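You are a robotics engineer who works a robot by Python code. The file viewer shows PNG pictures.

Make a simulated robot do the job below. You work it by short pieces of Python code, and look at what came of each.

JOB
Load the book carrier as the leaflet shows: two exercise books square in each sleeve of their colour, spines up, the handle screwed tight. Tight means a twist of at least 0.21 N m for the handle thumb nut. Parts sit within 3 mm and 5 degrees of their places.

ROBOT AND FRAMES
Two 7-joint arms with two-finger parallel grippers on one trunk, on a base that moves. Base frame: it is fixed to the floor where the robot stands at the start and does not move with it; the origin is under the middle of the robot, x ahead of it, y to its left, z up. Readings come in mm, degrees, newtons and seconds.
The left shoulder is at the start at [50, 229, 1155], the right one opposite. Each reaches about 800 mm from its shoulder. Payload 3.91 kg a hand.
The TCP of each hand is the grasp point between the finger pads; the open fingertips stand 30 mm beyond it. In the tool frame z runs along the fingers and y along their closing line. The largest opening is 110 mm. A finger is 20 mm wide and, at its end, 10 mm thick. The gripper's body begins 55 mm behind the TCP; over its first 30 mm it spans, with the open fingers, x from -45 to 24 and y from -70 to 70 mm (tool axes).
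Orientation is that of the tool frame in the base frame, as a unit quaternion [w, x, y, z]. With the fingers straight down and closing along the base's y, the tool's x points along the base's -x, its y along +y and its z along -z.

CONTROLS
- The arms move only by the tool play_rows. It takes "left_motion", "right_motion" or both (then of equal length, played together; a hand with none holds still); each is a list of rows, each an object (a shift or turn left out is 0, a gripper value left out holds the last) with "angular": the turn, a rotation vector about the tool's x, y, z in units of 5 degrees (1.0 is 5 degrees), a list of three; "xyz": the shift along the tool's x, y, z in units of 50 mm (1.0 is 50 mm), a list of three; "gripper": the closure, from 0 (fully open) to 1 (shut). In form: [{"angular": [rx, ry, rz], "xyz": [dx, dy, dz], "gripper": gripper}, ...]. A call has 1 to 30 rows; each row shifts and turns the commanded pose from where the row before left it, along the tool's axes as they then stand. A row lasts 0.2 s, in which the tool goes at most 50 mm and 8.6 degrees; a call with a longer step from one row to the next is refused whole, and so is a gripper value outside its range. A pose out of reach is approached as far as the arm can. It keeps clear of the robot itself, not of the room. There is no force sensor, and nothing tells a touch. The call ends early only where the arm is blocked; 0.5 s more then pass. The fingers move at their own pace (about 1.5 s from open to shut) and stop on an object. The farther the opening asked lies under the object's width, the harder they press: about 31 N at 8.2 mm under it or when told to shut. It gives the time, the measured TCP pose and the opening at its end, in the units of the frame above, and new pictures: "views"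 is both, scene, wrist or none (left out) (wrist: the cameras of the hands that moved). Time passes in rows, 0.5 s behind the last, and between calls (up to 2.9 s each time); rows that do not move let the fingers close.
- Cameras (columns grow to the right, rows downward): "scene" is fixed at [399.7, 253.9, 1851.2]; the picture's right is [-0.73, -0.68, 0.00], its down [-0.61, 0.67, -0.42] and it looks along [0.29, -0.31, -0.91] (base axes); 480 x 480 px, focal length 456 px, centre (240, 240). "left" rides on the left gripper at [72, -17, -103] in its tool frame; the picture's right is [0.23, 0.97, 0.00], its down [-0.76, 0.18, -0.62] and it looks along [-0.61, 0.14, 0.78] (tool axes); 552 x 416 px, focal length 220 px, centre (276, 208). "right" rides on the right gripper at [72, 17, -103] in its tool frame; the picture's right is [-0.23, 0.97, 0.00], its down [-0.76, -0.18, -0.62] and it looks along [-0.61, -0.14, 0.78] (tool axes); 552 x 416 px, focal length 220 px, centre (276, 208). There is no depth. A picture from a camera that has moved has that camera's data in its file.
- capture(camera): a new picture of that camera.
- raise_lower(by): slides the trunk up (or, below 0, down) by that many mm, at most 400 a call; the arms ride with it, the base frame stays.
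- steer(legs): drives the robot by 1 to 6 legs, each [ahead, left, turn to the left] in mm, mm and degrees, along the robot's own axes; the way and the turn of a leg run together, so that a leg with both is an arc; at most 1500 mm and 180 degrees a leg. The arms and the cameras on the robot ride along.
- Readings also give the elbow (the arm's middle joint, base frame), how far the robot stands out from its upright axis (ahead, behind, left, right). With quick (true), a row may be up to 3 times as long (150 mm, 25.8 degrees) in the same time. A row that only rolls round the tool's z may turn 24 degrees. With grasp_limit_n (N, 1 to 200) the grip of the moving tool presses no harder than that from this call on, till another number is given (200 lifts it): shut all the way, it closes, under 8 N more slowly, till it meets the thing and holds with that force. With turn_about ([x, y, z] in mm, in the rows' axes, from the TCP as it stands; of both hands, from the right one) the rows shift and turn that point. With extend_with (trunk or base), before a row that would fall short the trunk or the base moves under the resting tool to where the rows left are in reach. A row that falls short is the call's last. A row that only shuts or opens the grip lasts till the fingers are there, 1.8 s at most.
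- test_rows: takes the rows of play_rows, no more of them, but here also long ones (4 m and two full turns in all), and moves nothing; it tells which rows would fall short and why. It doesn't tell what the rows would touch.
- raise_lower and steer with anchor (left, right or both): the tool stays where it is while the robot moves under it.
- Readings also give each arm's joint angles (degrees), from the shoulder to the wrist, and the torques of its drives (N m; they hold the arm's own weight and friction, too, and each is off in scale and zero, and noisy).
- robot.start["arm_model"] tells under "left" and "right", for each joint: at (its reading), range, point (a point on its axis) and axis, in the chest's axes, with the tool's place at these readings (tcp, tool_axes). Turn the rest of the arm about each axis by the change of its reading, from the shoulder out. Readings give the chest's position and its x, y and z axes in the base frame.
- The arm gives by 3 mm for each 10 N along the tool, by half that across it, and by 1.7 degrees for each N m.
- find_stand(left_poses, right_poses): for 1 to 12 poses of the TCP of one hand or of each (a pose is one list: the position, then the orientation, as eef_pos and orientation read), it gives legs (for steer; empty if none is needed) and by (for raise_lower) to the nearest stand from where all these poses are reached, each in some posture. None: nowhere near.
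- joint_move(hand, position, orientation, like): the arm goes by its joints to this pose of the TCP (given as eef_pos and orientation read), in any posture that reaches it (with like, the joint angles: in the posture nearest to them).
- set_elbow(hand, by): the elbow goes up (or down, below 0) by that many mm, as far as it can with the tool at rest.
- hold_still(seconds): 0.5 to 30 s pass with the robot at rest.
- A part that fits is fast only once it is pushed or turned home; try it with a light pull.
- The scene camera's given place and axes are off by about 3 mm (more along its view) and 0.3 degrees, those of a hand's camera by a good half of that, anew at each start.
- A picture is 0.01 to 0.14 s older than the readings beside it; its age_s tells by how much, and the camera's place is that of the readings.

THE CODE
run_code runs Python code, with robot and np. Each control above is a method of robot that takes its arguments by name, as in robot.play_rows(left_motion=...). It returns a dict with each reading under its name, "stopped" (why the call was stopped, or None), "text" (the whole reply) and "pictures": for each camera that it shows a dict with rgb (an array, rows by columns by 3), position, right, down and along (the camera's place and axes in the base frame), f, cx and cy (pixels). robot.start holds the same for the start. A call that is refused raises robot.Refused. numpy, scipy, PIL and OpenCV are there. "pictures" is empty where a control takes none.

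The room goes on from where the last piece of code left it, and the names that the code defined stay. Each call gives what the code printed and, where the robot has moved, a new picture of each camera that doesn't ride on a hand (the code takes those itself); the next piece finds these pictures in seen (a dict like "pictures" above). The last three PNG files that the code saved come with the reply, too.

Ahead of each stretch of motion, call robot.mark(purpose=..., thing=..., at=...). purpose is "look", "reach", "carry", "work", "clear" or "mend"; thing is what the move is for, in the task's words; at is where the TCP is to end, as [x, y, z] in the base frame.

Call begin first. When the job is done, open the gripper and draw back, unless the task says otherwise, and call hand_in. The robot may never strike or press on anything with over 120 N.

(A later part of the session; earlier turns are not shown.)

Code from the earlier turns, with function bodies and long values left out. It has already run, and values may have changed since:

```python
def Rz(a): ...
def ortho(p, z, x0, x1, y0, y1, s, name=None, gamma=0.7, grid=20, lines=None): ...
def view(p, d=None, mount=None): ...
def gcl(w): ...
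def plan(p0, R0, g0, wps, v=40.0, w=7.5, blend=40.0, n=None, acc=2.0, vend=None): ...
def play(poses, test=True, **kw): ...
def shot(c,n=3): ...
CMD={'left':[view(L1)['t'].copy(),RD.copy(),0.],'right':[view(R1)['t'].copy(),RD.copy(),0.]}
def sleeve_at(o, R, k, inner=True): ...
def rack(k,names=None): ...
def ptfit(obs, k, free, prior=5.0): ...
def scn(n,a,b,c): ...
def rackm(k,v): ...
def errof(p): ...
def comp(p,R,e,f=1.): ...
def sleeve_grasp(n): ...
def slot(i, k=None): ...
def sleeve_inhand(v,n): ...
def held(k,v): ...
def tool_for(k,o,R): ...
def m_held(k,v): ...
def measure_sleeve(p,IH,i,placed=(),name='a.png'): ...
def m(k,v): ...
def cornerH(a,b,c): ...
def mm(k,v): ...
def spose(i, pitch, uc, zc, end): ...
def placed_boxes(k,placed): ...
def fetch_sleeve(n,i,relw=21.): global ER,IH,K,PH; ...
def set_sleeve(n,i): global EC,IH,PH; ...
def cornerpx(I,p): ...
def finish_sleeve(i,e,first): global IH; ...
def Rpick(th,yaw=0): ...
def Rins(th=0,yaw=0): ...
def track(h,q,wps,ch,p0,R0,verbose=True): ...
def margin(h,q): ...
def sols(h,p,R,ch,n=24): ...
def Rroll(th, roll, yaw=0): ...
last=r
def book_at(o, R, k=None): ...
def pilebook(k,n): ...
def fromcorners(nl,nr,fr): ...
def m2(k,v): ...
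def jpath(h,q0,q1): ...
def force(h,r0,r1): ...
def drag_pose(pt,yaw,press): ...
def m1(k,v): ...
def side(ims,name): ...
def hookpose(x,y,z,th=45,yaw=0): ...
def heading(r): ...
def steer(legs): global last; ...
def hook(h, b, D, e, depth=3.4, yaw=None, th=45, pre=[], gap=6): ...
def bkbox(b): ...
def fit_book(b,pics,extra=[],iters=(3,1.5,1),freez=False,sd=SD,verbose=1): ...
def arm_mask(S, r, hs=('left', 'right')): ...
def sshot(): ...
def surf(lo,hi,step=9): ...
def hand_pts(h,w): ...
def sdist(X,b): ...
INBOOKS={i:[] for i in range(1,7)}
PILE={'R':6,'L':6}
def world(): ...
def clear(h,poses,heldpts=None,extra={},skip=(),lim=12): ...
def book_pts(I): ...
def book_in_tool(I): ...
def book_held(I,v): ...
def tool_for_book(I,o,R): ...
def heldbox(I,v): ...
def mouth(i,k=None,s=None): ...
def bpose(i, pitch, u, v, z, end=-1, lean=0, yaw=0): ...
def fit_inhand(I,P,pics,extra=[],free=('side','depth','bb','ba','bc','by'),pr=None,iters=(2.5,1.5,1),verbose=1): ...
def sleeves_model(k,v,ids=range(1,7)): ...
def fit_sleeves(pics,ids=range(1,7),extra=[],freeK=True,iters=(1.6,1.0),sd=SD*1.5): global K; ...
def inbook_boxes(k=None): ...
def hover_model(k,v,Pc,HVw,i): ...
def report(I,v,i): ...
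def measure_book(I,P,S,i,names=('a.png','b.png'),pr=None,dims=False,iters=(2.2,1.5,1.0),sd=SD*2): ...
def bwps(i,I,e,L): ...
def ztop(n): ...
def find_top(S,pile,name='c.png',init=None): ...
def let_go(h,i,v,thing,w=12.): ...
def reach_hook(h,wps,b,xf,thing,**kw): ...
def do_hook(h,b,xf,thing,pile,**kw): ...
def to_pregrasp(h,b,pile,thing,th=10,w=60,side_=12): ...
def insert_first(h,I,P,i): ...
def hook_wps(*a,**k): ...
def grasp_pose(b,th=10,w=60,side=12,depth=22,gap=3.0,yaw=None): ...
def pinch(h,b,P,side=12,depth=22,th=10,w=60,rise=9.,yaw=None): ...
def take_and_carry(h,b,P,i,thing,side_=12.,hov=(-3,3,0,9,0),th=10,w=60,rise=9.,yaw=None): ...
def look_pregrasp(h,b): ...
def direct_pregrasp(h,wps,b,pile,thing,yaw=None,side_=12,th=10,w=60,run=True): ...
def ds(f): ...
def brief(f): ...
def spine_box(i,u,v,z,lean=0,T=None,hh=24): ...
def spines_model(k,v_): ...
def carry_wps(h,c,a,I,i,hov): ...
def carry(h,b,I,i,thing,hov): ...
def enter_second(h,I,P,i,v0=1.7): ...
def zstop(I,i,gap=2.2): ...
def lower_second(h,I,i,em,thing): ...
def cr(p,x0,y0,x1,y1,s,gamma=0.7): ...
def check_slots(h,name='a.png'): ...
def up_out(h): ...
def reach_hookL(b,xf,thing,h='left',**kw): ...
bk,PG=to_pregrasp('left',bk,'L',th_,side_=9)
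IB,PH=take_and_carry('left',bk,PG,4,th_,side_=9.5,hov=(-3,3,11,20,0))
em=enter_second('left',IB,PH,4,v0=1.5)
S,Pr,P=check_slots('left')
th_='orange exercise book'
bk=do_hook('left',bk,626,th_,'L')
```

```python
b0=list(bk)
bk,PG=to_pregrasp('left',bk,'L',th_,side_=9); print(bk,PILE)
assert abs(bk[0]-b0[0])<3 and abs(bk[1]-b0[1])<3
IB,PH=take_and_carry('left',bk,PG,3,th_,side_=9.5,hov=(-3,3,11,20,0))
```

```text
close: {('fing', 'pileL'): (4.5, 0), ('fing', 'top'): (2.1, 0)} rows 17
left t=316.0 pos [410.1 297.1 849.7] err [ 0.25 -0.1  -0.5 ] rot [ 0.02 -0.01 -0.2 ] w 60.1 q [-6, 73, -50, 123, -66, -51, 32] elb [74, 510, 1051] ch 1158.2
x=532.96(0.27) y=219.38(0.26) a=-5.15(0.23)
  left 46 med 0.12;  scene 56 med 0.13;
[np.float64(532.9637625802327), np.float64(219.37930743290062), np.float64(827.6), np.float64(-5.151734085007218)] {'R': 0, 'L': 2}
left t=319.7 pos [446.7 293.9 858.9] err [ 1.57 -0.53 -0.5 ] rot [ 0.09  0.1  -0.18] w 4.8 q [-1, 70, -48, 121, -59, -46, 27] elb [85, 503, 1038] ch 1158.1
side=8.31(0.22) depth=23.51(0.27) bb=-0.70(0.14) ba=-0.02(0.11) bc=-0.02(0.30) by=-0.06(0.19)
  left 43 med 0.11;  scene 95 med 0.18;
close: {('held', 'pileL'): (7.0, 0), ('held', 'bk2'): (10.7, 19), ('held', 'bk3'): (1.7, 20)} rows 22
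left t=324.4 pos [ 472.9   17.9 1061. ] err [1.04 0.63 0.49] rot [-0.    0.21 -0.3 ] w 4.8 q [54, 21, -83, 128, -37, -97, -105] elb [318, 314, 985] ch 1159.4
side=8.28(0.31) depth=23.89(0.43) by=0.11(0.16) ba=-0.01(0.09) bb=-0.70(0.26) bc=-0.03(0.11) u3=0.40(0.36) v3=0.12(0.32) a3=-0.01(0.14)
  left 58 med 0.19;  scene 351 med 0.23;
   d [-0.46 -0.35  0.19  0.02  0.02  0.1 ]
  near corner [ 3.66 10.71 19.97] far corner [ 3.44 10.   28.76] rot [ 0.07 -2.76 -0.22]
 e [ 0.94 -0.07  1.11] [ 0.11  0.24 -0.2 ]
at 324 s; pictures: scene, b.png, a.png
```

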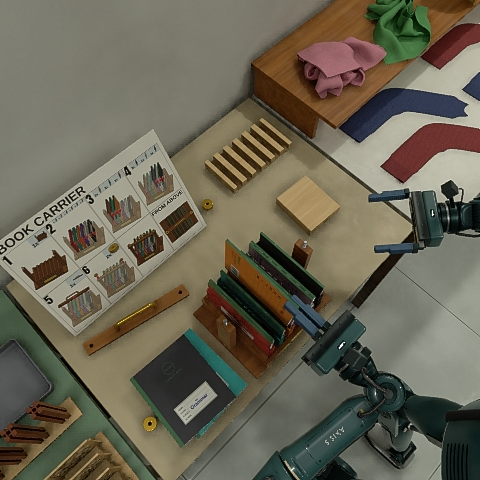

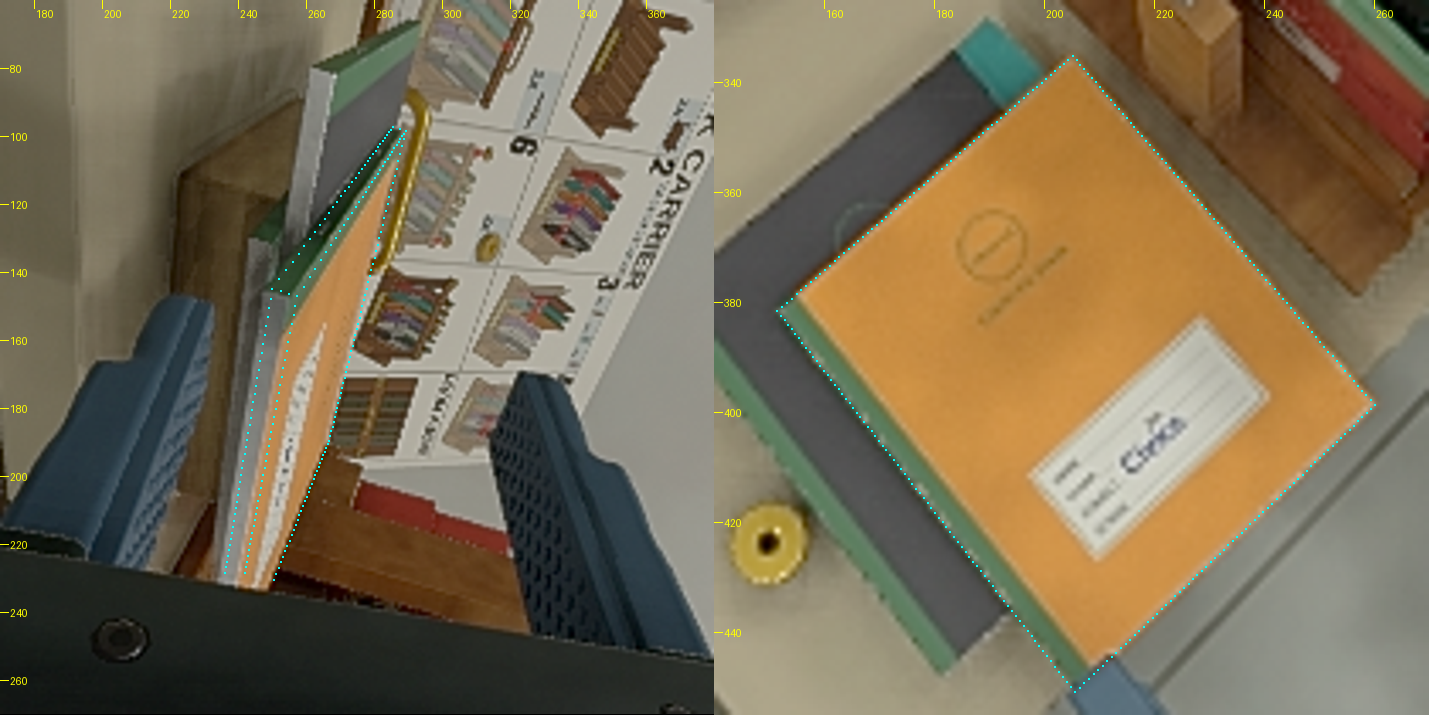

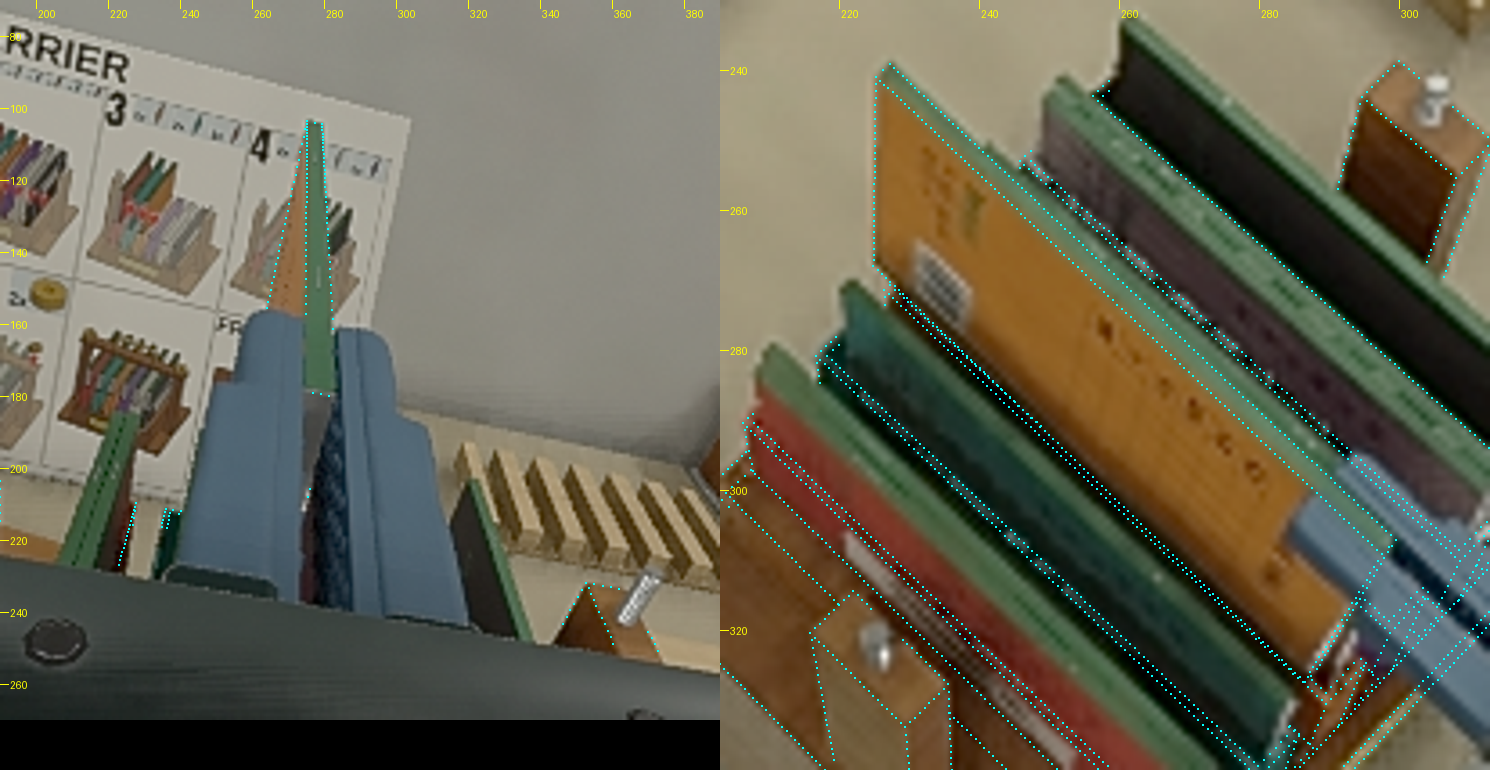

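```python
em=enter_second('left',IB,PH,3,v0=1.5)
c=lower_second('left',IB,3,em,th_)
S,Pr,P=check_slots('left')
bk=find_top(S,'L'); print(bk)
```

```text
left t=326.9 pos [ 472.     7.6 1024.2] err [ 0.7  -0.8   0.37] rot [-0.09 -0.11 -0.02] w 4.8 q [51, 20, -86, 123, -40, -96, -101] elb [307, 308, 973] ch 1159.7
 F [ 3.21 -0.16 -0.29]
side=8.33(0.30) depth=23.92(0.41) by=0.00(0.16) ba=-0.02(0.08) bb=-0.45(0.26) bc=-0.02(0.12) u3=0.38(0.38) v3=-0.09(0.35) a3=-0.01(0.15)
  left 120 med 0.2;  scene 351 med 0.23;
   d [-0.19 -0.02 -0.22  0.03  0.02  0.01]
  near corner [  0.95   1.8  -17.26] far corner [  0.84   2.26 -10.89] rot [-0.02 -2.    0.14]
 e [ 0.45 -0.24  0.76] [ 0.02 -0.13  0.05]
left t=328.8 pos [476.5   8.4 960.2] err [ 1.13 -0.73  0.83] rot [-0.14 -0.14  0.08] w 4.8 q [46, 21, -90, 116, -45, -92, -93] elb [291, 314, 951] ch 1159.7
 zs -81.85759981814948 F [ 1.57 -1.63  0.17]
side=8.54(0.31) depth=23.86(0.46) by=0.05(0.17) ba=0.02(0.09) bb=-0.45(0.34) bc=0.01(0.12) u3=0.50(0.49) v3=0.04(0.28) a3=-0.01(0.14)
  left 183 med 0.26;  scene 388 med 0.23;
   d [-0.26  0.08 -0.02  0.04  0.08 -0.03]
  near corner [  0.88   3.61 -81.96] far corner [  0.87   3.81 -80.95] rot [ 0.04 -0.32  0.06]
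left t=329.6 pos [473.8   9.  958.7] err [-1.57 -0.13 -0.67] rot [-0.05 -0.14  0.16] w 13.8 q [46, 21, -90, 116, -45, -92, -93] elb [288, 314, 955] ch 1159.7
x=572.90(0.33) y=250.70(0.28) a=-5.38(0.26)
  scene 58 med 0.18;
[np.float64(572.9010547837064), np.float64(250.6950653428637), 822.3000000000001, np.float64(-5.384736023439746)]
at 330 s; pictures: scene, b.png, a.png, c.png
```

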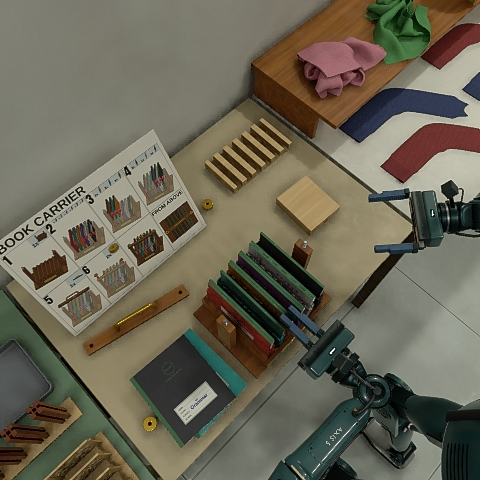

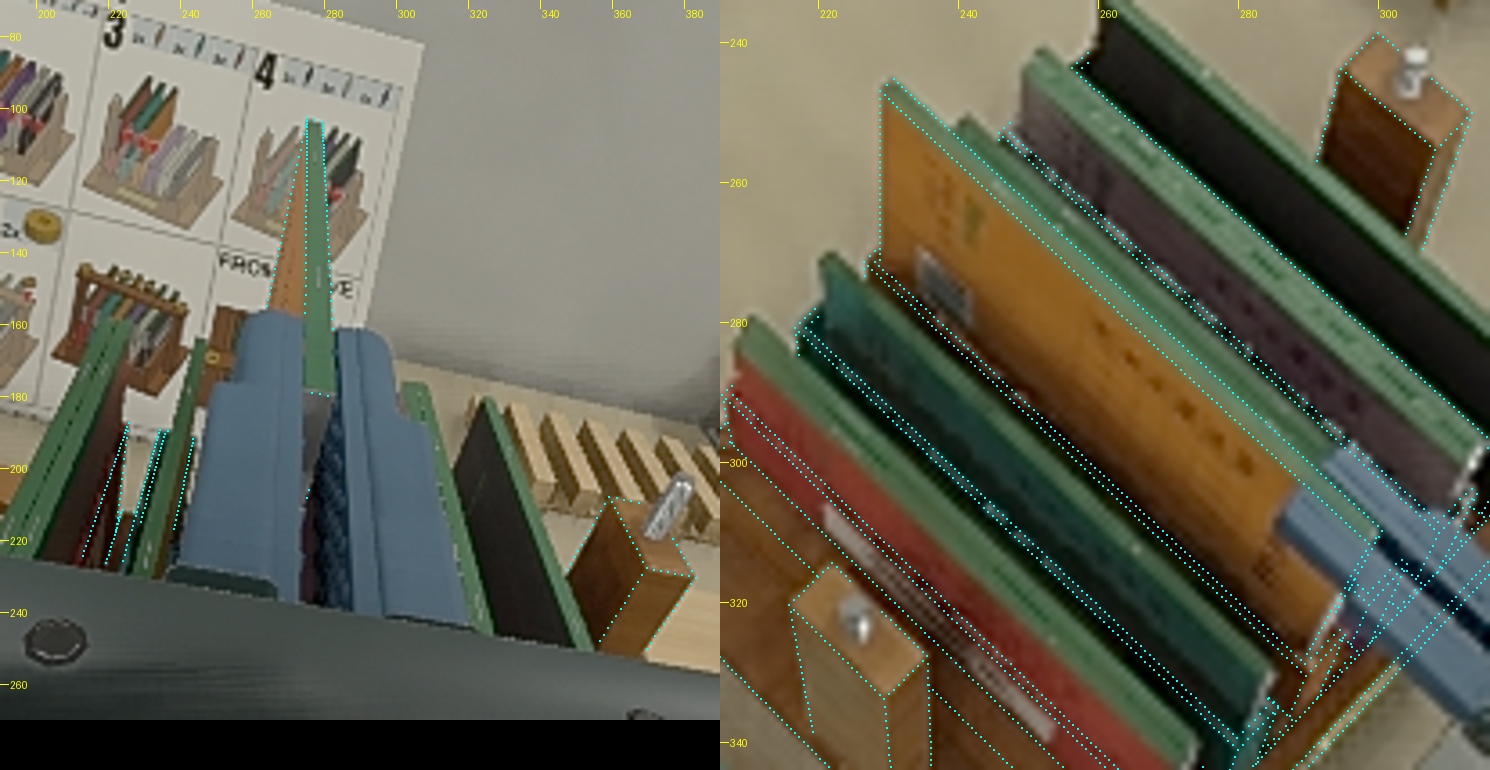

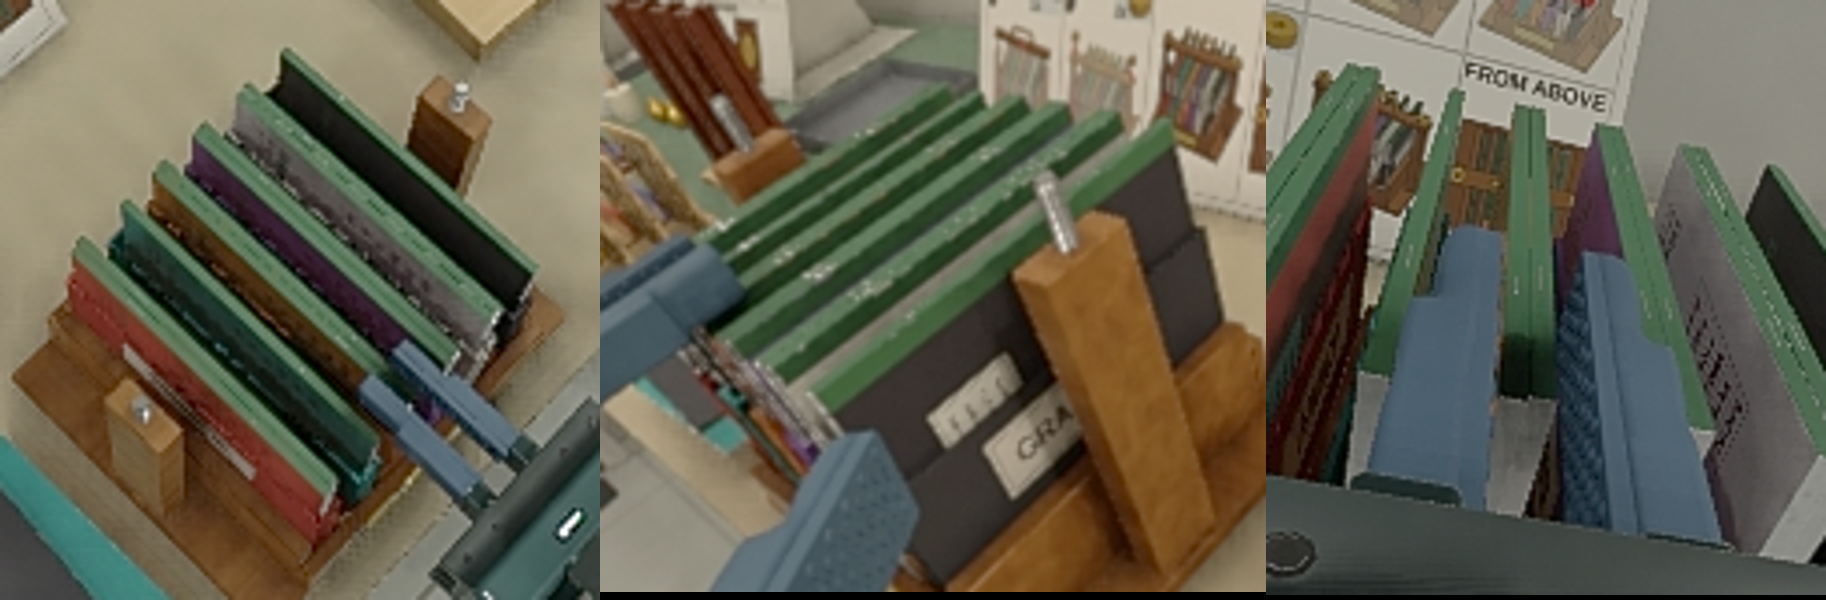

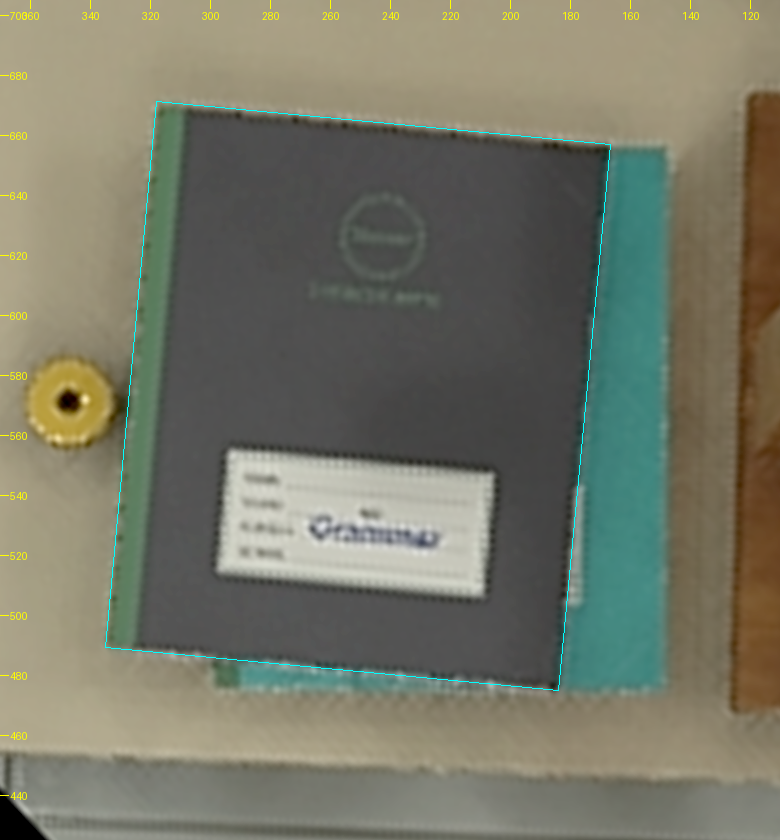

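```python
INBOOKS[3].append(3.0)
th_='black exercise book'
def direct_L(b,thing,side_=9,w=56,h='left',run=True):
    pg,Rg=grasp_pose(b,10,w,side_); ya=b[3]; pre=pg-Rz(ya)@np.array([36,0,0]); c=CMD[h][0].copy()
    via=[(c+[-8,0,34],None,None,20),((455,max(c[1],30)+85,1000),Rroll(8,75,ya),gcl(25),55),((432,pre[1]-35,930),Rroll(10,25,ya),gcl(w),45),(pre+[-18,0,16],Rg,gcl(w),20),(pre,Rg,None)]
    ps=plan(*CMD[h],via,v=38,w=8,vend=3)
    cl=clear(h,ps,extra={'top':bkbox(b)},skip=('pileL',),lim=25)
    if any(v[0]<3 for v in cl.values()): raise RuntimeError('path')
    print('grasp',clear(h,[(pg,Rg,gcl(w))],skip=('pileL',),lim=25))
    if not run:
        track(h,np.array(last[h+'_joint angles']),[(x[0],x[1] if x[1] is not None else CMD[h][1]) for x in via]+[(pg,Rg)],np.array(last['chest position']),CMD[h][0],CMD[h][1]); return
    robot.mark(purpose='reach',thing=thing,at=pg.tolist())
    play({h:ps}); PILE['L']-=1
    return look_pregrasp(h,b)
direct_L(bk,th_,run=False)
```

```text
close: {('fing', 'bk2'): (7.4, 0), ('fing', 'bk3'): (6.0, 0), ('fing', 'bk4'): (9.1, 0), ('fing', 'top'): (15.7, 15)} rows 16
close: {} rows 1
grasp {}
   [467.   9. 993.] [  39   20  -80  122  -47  -89 -104] err 0.0 elbow [266. 309. 931.]
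   [ 455  115 1000] [ 23  40 -57 140 -31 -74 -99] err 0.0 elbow [182. 407. 937.]
   [432. 295. 930.] [-15  80 -30 134 -49 -48  -2] err 0.0 elbow [  76.  522. 1095.]
   [432. 330. 859.] [-12  76 -41 120 -67 -46  38] err 0.0 elbow [  73.  516. 1071.]
   [450. 330. 843.] [ -7  71 -42 115 -67 -42  38] err 0.0 elbow [  76.  508. 1048.]
   [485. 326. 843.] [ -1  67 -43 110 -63 -37  33] err 0.0 elbow [  89.  498. 1025.]
at 330 s; pictures: none, as the robot has not moved
```

```python
b0=list(bk)
bk,PG=direct_L(bk,th_); print(bk,PILE)
assert abs(bk[0]-b0[0])<3 and abs(bk[1]-b0[1])<3
IB,PH=take_and_carry('left',bk,PG,6,th_,side_=9.5,hov=(-3,3,11,20,0),w=56)
```

```text
close: {('fing', 'bk2'): (7.4, 0), ('fing', 'bk3'): (6.0, 0), ('fing', 'bk4'): (9.1, 0), ('fing', 'top'): (15.7, 15)} rows 16
close: {} rows 1
grasp {}
left t=333.1 pos [450.  329.6 844.2] err [0.5  0.08 1.27] rot [ 0.22  0.21 -0.16] w 55.1 q [19, 76, -73, 115, -65, -49, 42] elb [110, 516, 1071] ch 1159.7
x=572.75(0.33) y=250.93(0.28) a=-5.29(0.26)
  left 48 med 0.12;  scene 56 med 0.19;
[np.float64(572.7470623619461), np.float64(250.9314680436221), 822.3000000000001, np.float64(-5.287946482643997)] {'R': 0, 'L': 1}
left t=336.7 pos [485.8 325.2 851.1] err [ 1.41 -0.19  0.32] rot [0.01 0.19 0.08] w 4.7 q [25, 73, -74, 112, -60, -46, 39] elb [127, 508, 1062] ch 1161.3
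side=9.85(0.28) depth=22.39(0.34) bb=-0.89(0.17) ba=-0.04(0.11) bc=-0.00(0.31) by=0.17(0.18)
  left 42 med 0.22;  scene 94 med 0.29;
close: {('held', 'pileL'): (4.8, 0), ('held', 'bk5'): (11.1, 21), ('held', 'bk6'): (1.4, 23)} rows 24
left t=341.9 pos [ 467.   -73.9 1059.6] err [0.03 1.54 0.6 ] rot [-0.25  0.08 -0.41] w 4.7 q [65, 4, -93, 113, -31, -106, -97] elb [356, 221, 1024] ch 1157.7
side=9.98(0.29) depth=22.76(0.41) by=0.11(0.15) ba=-0.03(0.08) bb=-0.91(0.22) bc=0.08(0.11) u6=-0.06(0.41) v6=-0.47(0.29) a6=0.01(0.15)
  left 72 med 0.19;  scene 432 med 0.23;
   d [ 0.18 -0.05 -0.14  0.05  0.   -0.03]
  near corner [ 2.35 12.11 19.59] far corner [ 2.1  10.74 29.04] rot [-0.08 -2.96 -0.43]
 e [0.03 1.32 0.37] [-0.15  0.02 -0.4 ]
at 342 s; pictures: scene, b.png, a.png
```

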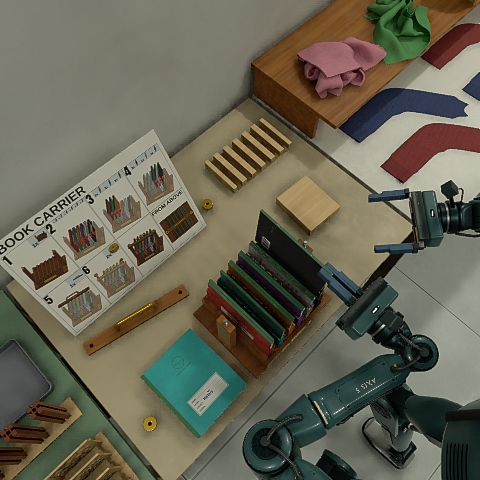

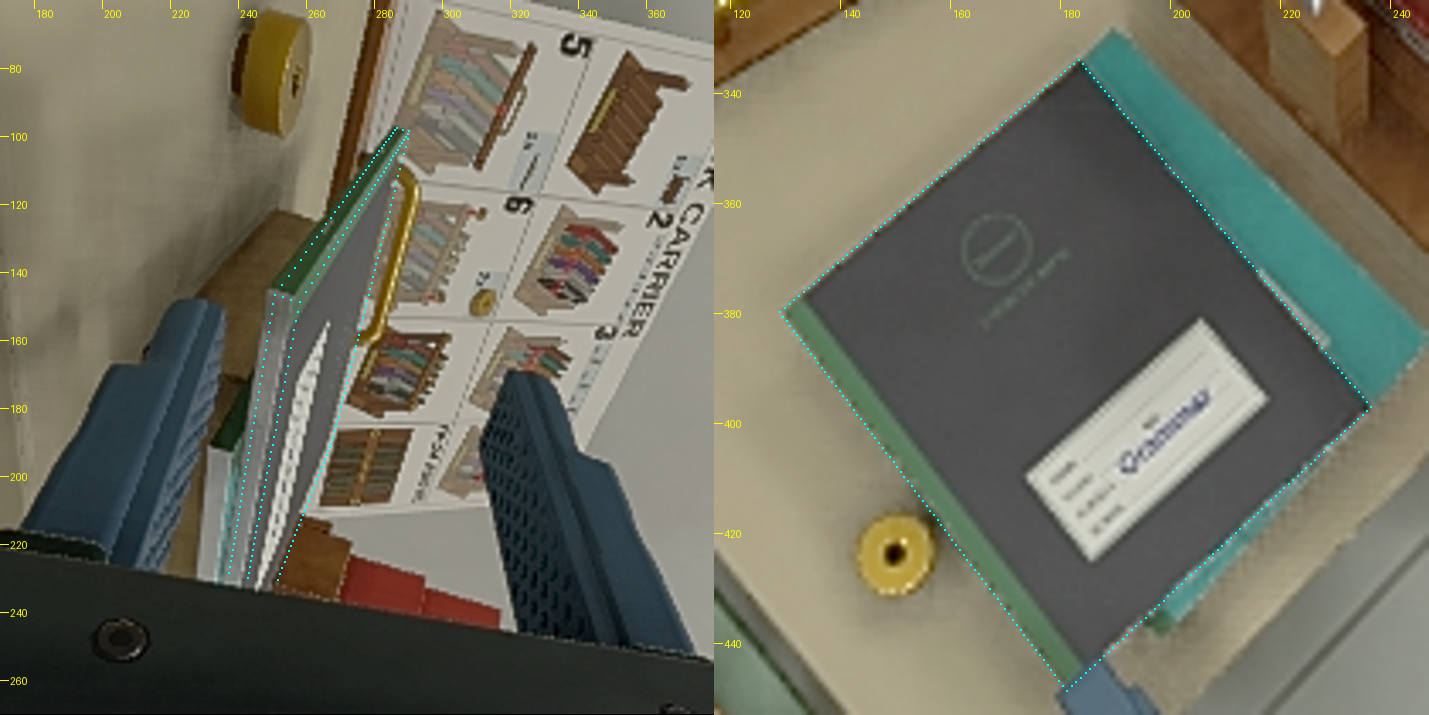

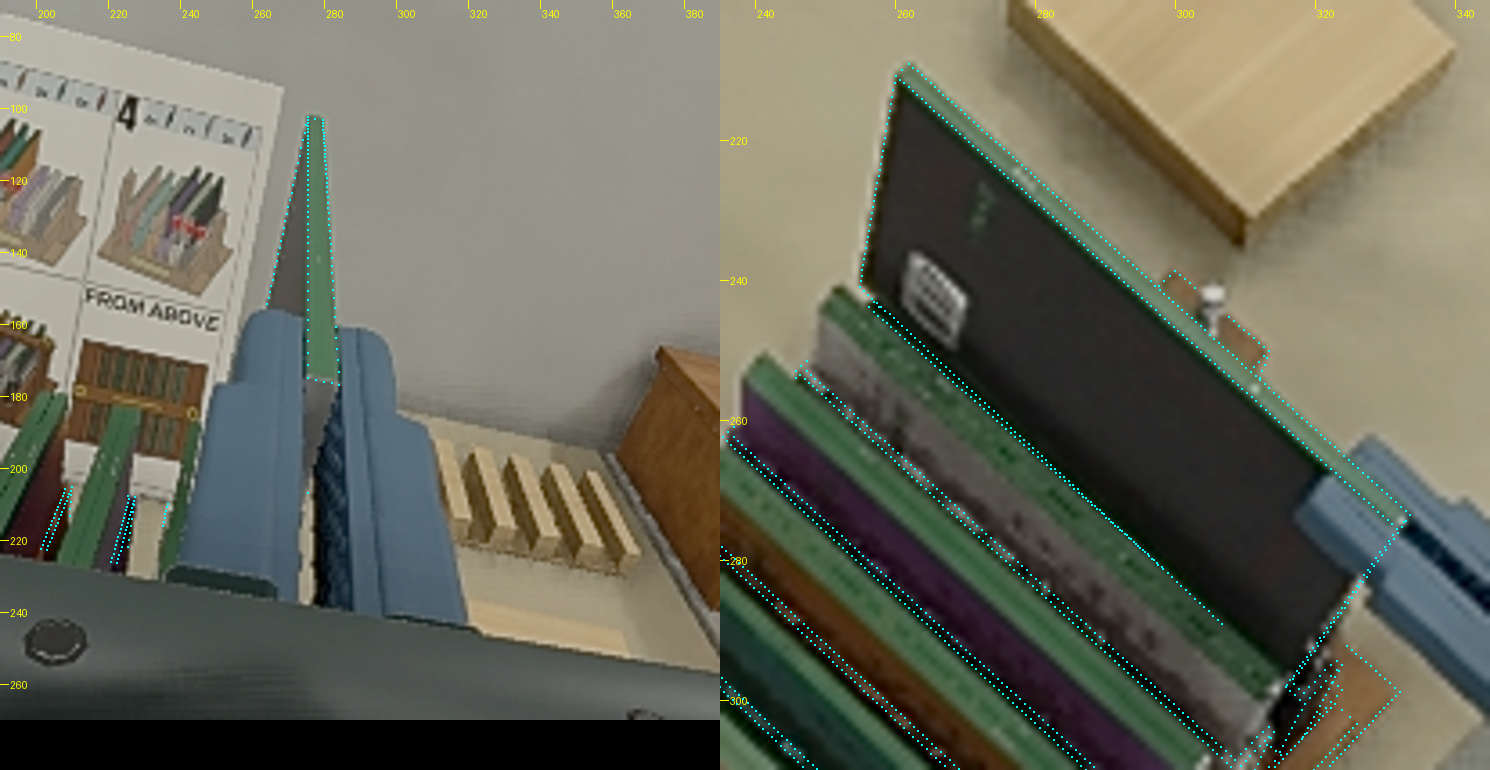

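```python
em=enter_second('left',IB,PH,6,v0=1.5)
c=lower_second('left',IB,6,em,th_)
S,Pr,P=check_slots('left')
bk=find_top(S,'L'); print(bk)
```

```text
left t=344.5 pos [ 467.8  -84.8 1022.2] err [ 0.41  0.68 -0.33] rot [-0.2  -0.09 -0.23] w 4.7 q [56, 2, -91, 108, -38, -102, -99] elb [333, 215, 983] ch 1158.1
 F [ 2.27 -0.34 -0.43]
side=10.15(0.29) depth=22.75(0.41) by=0.01(0.16) ba=-0.02(0.08) bb=-0.28(0.23) bc=-0.02(0.12) u6=0.08(0.34) v6=-0.41(0.29) a6=0.01(0.14)
  left 105 med 0.18;  scene 430 med 0.23;
   d [-0.16  0.29 -0.4   0.06  0.    0.09]
  near corner [  0.65   1.97 -17.53] far corner [  0.51   2.22 -10.43] rot [-0.16 -2.23  0.08]
 e [-0.42  1.27 -0.06] [-0.14 -0.08 -0.14]
left t=346.2 pos [472.5 -84.8 961.6] err [0.48 0.15 1.65] rot [-0.1   0.06 -0.19] w 4.7 q [51, 3, -95, 102, -41, -98, -92] elb [314, 218, 964] ch 1158.1
 zs -80.19617338461202 F [ 3.22 -0.7  -0.24]
side=10.13(0.28) depth=22.80(0.42) by=-0.03(0.16) ba=-0.02(0.08) bb=-0.46(0.29) bc=-0.00(0.12) u6=-0.13(0.45) v6=-0.47(0.29) a6=0.00(0.14)
  left 163 med 0.28;  scene 416 med 0.23;
   d [-0.34  0.11 -0.12 -0.14  0.02  0.13]
  near corner [  1.28   2.08 -78.95] far corner [  1.27   2.57 -77.74] rot [-0.1  -0.38  0.15]
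left t=346.8 pos [472.5 -84.8 961.7] err [0.48 0.15 1.75] rot [-0.1   0.06 -0.19] w 13.5 q [51, 3, -95, 102, -41, -98, -92] elb [314, 218, 964] ch 1158.1
x=566.46(0.31) y=222.86(0.30) a=-0.35(0.27)
  scene 58 med 0.08;
[np.float64(566.4616552158759), np.float64(222.8567234834428), 817.0, np.float64(-0.3465640464083858)]
at 347 s; pictures: scene, b.png, a.png, c.png
```

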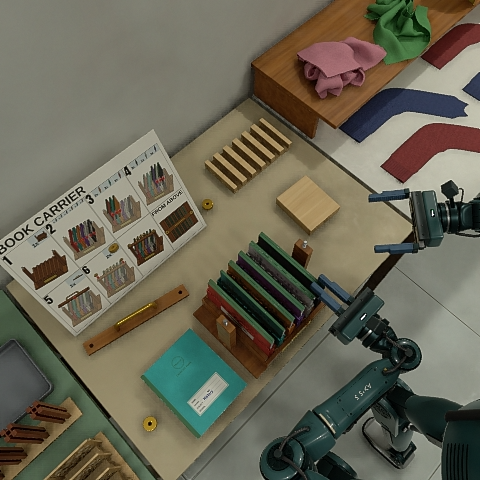

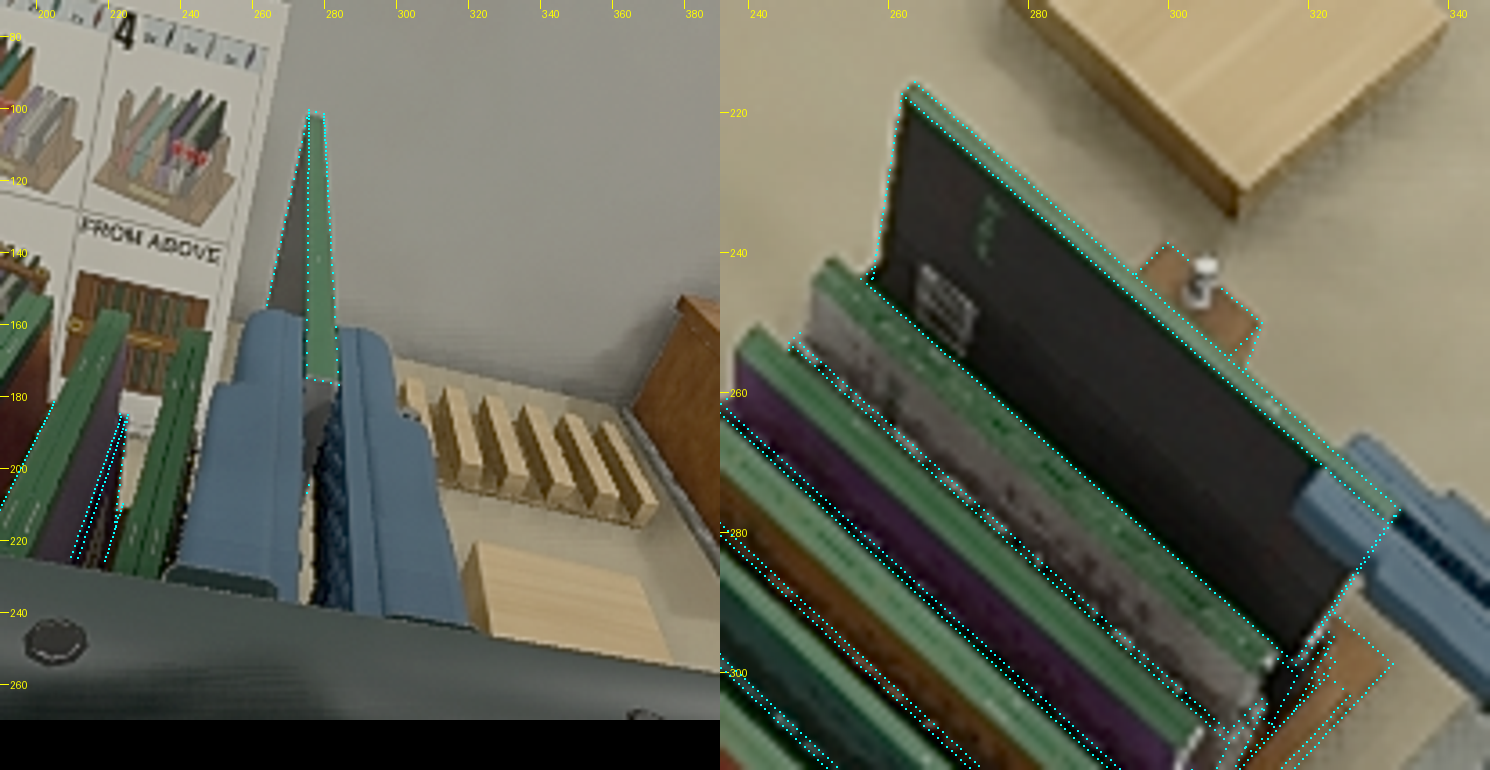

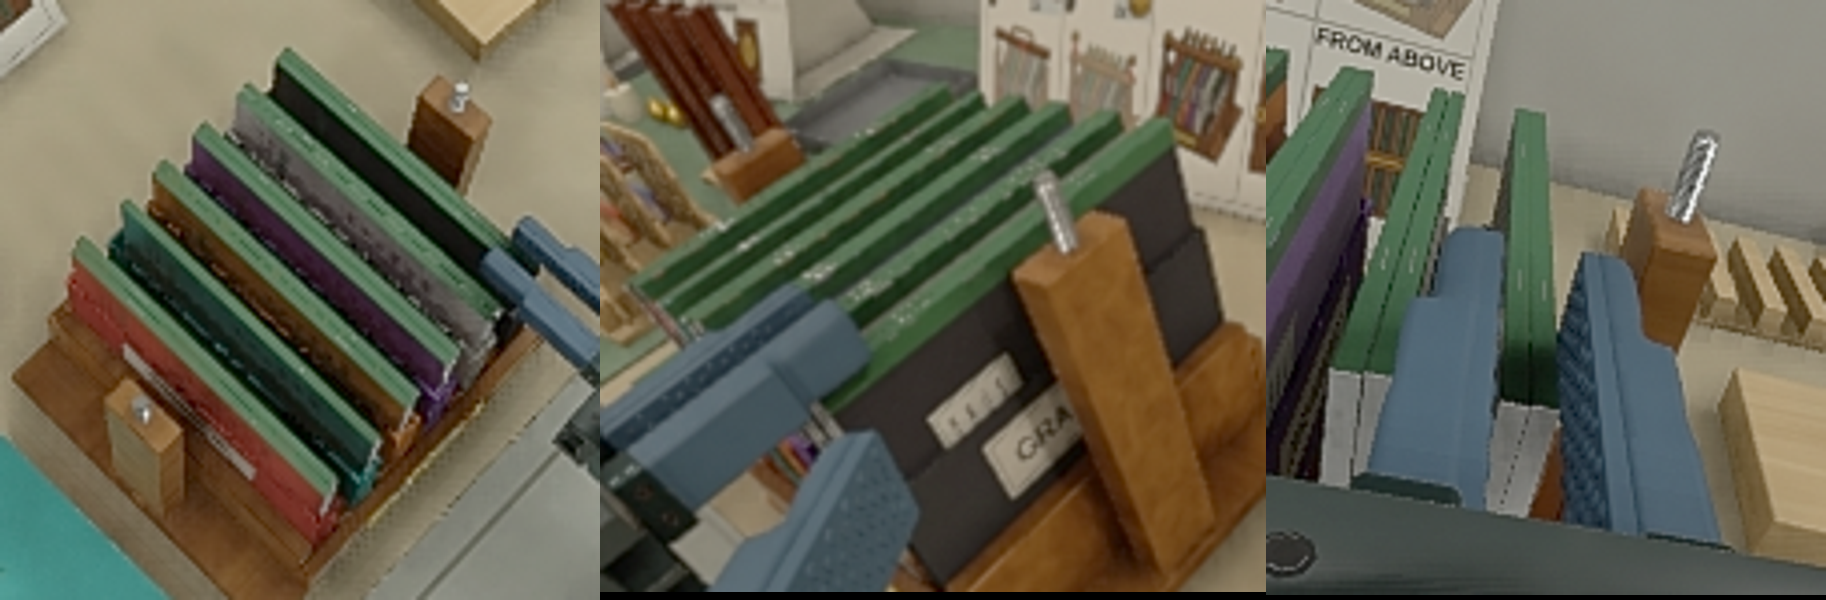

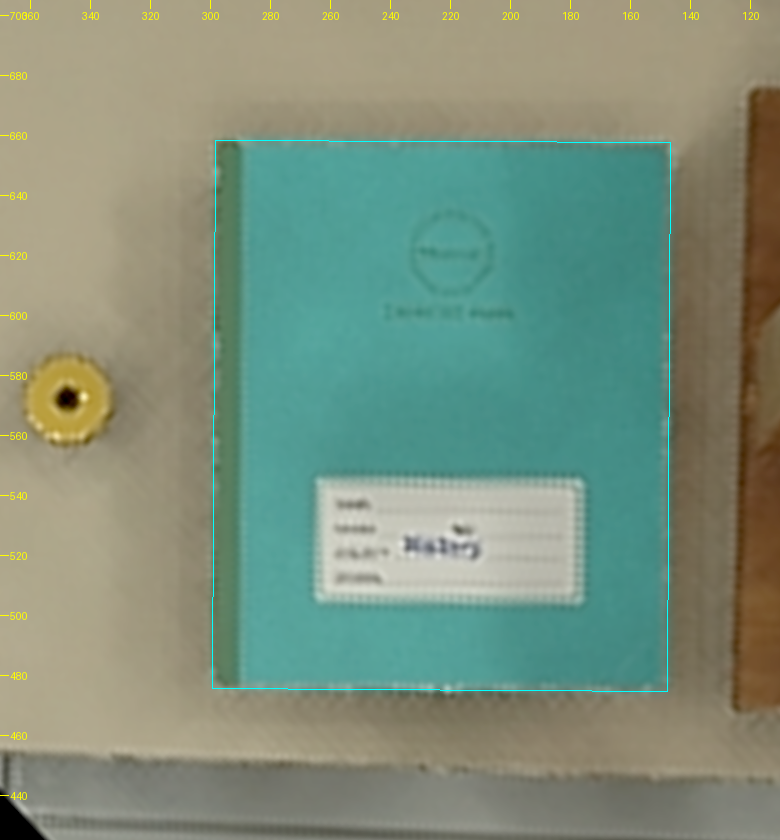

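```python
INBOOKS[6].append(2.3)
th_='teal exercise book'
b0=list(bk)
bk,PG=direct_L(bk,th_); print(bk,PILE)
assert abs(bk[0]-b0[0])<3 and abs(bk[1]-b0[1])<3
IB,PH=take_and_carry('left',bk,PG,2,th_,side_=9.5,hov=(-3,3,11,20,0),w=56)
```

```text
close: {('fing', 'bk5'): (8.3, 0), ('fing', 'bk6'): (6.4, 0), ('fing', 'top'): (15.7, 18), ('fing', 'table'): (20.0, 18)} rows 19
close: {('fing', 'sl1'): (7.5, 0), ('fing', 'bk1'): (2.2, 0), ('fing', 'table'): (19.9, 0), ('fing', 'riserL'): (13.1, 0)} rows 1
grasp {('fing', 'sl1'): (7.5, 0), ('fing', 'bk1'): (2.2, 0), ('fing', 'table'): (19.9, 0), ('fing', 'riserL'): (13.1, 0)}
left t=350.9 pos [435.8 289.8 838.2] err [-0.82 -0.74  0.57] rot [-0.32 -0.31 -0.03] w 55.0 q [19, 69, -76, 119, -59, -60, 31] elb [118, 502, 1041] ch 1158.6
x=566.41(0.31) y=223.17(0.30) a=-0.49(0.27)
  left 51 med 0.16;  scene 56 med 0.11;
[np.float64(566.4054041155998), np.float64(223.1719511747699), 817.0, np.float64(-0.4938730498974166)] {'R': 0, 'L': 0}
left t=354.3 pos [474.6 290.6 845.9] err [ 1.86 -0.38  0.06] rot [ 0.01  0.27 -0.02] w 4.6 q [25, 68, -76, 116, -52, -56, 28] elb [137, 498, 1039] ch 1157.6
side=8.30(0.46) depth=22.83(0.42) bb=-0.30(0.25) ba=0.04(0.11) bc=-0.11(0.31) by=0.01(0.20)
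  left 38 med 0.19;  scene 91 med 0.17;
close: {('held', 'riserL'): (9.8, 0), ('held', 'bk1'): (11.7, 18), ('held', 'bk2'): (0.7, 19)} rows 21
left t=358.9 pos [ 472.8   48.4 1063. ] err [1.79 1.31 1.53] rot [-0.3  -0.02 -0.41] w 4.6 q [66, 28, -93, 132, -30, -101, -94] elb [330, 351, 1042] ch 1158.0
side=8.67(0.30) depth=22.91(0.44) by=0.06(0.18) ba=-0.03(0.08) bb=-0.47(0.28) bc=-0.04(0.11) u2=0.16(0.44) v2=-0.06(0.32) a2=-0.00(0.14)
  left 56 med 0.2;  scene 372 med 0.27;
   d [-0.3  -0.68 -0.49  0.08  0.03  0.06]
  near corner [ 3.95 10.31 21.6 ] far corner [ 3.73  9.21 30.61] rot [-0.16 -2.82 -0.35]
 e [1.54 0.83 1.42] [-0.11  0.01 -0.33]
at 359 s; pictures: scene, b.png, a.png
```

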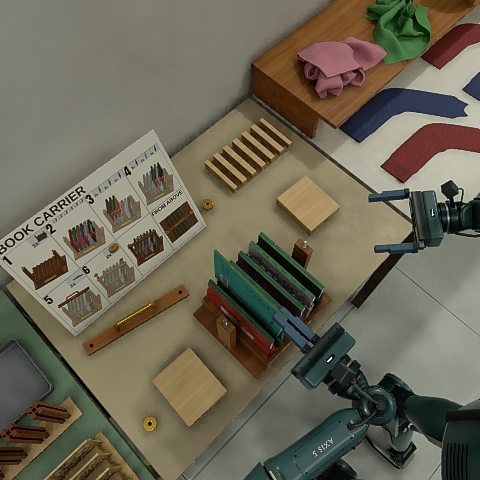

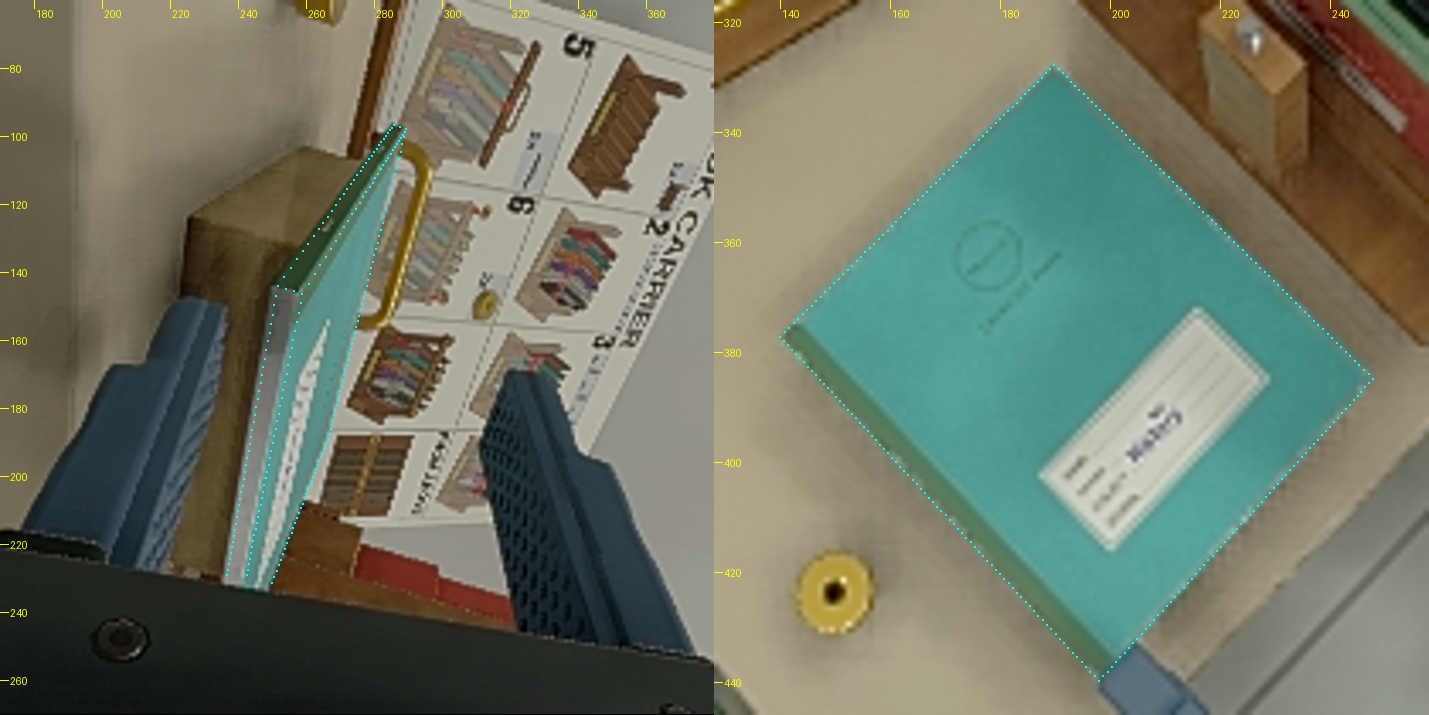

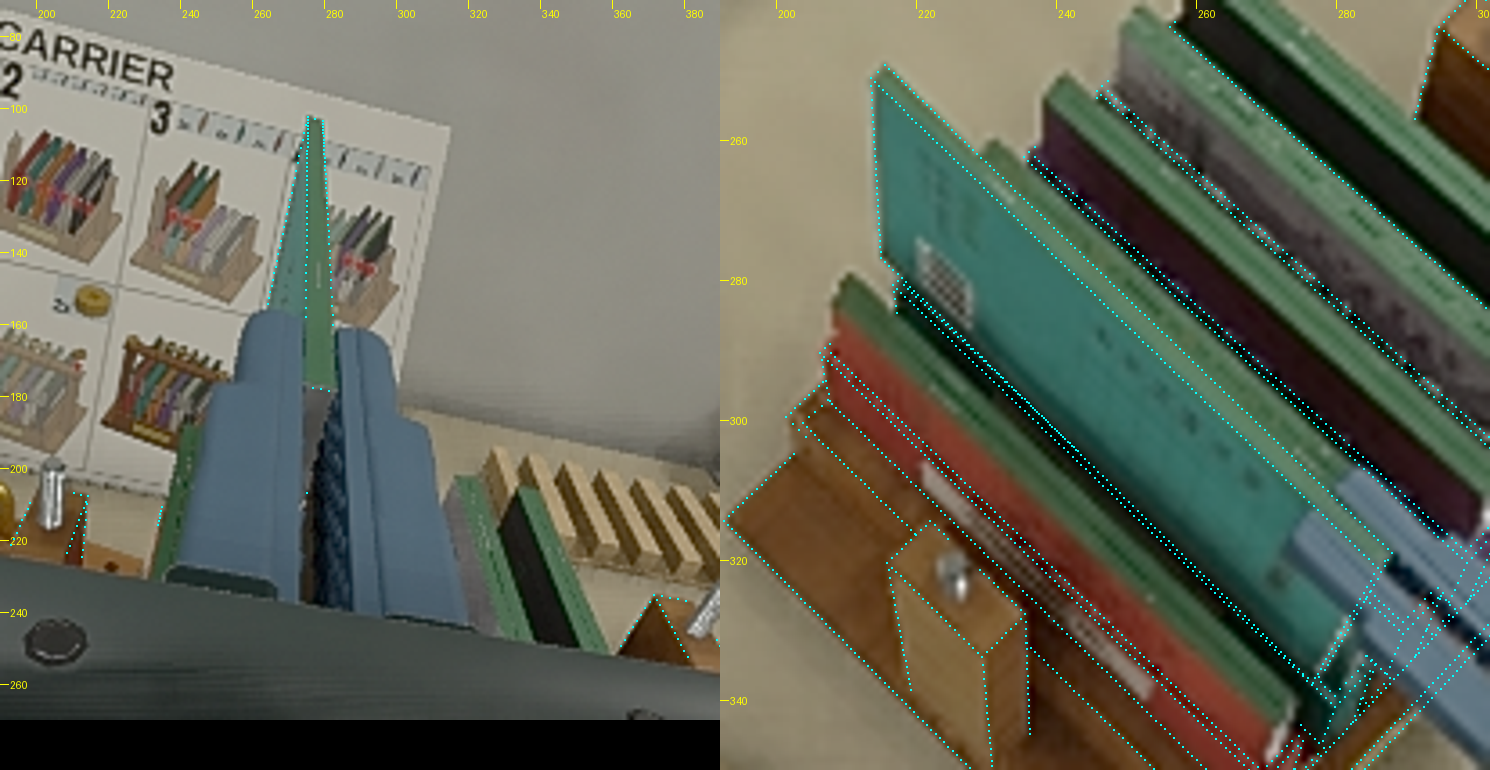

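```python
em=enter_second('left',IB,PH,2,v0=1.5)
c=lower_second('left',IB,2,em,th_)
INBOOKS[2].append(2.5)
S,Pr,P=check_slots('left')
ortho(view(S),785,500,950,-200,420,2.2,'c.png')
```

```text
left t=361.6 pos [ 469.5   39.  1024.9] err [-0.9   0.93  1.26] rot [-0.27 -0.13 -0.11] w 4.6 q [62, 26, -96, 128, -34, -100, -92] elb [325, 342, 1024] ch 1158.0
 F [ 1.37 -0.42 -0.23]
side=8.64(0.30) depth=22.66(0.41) by=-0.02(0.18) ba=-0.02(0.08) bb=-0.09(0.26) bc=-0.00(0.12) u2=0.39(0.45) v2=-0.09(0.35) a2=-0.00(0.15)
  left 95 med 0.21;  scene 371 med 0.26;
   d [ 0.39 -0.36 -0.29  0.09  0.01  0.04]
  near corner [ -0.14   1.29 -17.  ] far corner [ -0.26   1.84 -10.66] rot [-0.02 -1.99  0.17]
 e [-0.15  0.34  0.97] [-0.12 -0.1  -0.  ]
left t=363.6 pos [475.6  39.6 959.6] err [0.21 0.4  0.17] rot [-0.08 -0.08 -0.09] w 4.6 q [56, 27, -100, 120, -39, -96, -85] elb [310, 343, 999] ch 1158.0
 zs -81.42376456130759 F [ 0.26 -0.6  -0.25]
side=8.89(0.31) depth=22.85(0.46) by=0.00(0.16) ba=0.01(0.09) bb=-0.19(0.34) bc=0.02(0.12) u2=0.41(0.48) v2=-0.05(0.29) a2=0.02(0.15)
  left 152 med 0.23;  scene 388 med 0.24;
   d [ 0.02 -0.34  0.7   0.2   0.1  -0.06]
  near corner [  0.72   3.65 -81.67] far corner [  0.72   3.61 -80.84] rot [ 0.3  -0.26 -0.01]
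left t=364.2 pos [475.7  39.7 959.7] err [0.31 0.5  0.27] rot [-0.08 -0.08  0.07] w 14.1 q [56, 27, -100, 120, -39, -96, -85] elb [310, 343, 999] ch 1158.0
at 364 s; pictures: scene, b.png, a.png, c.png
```

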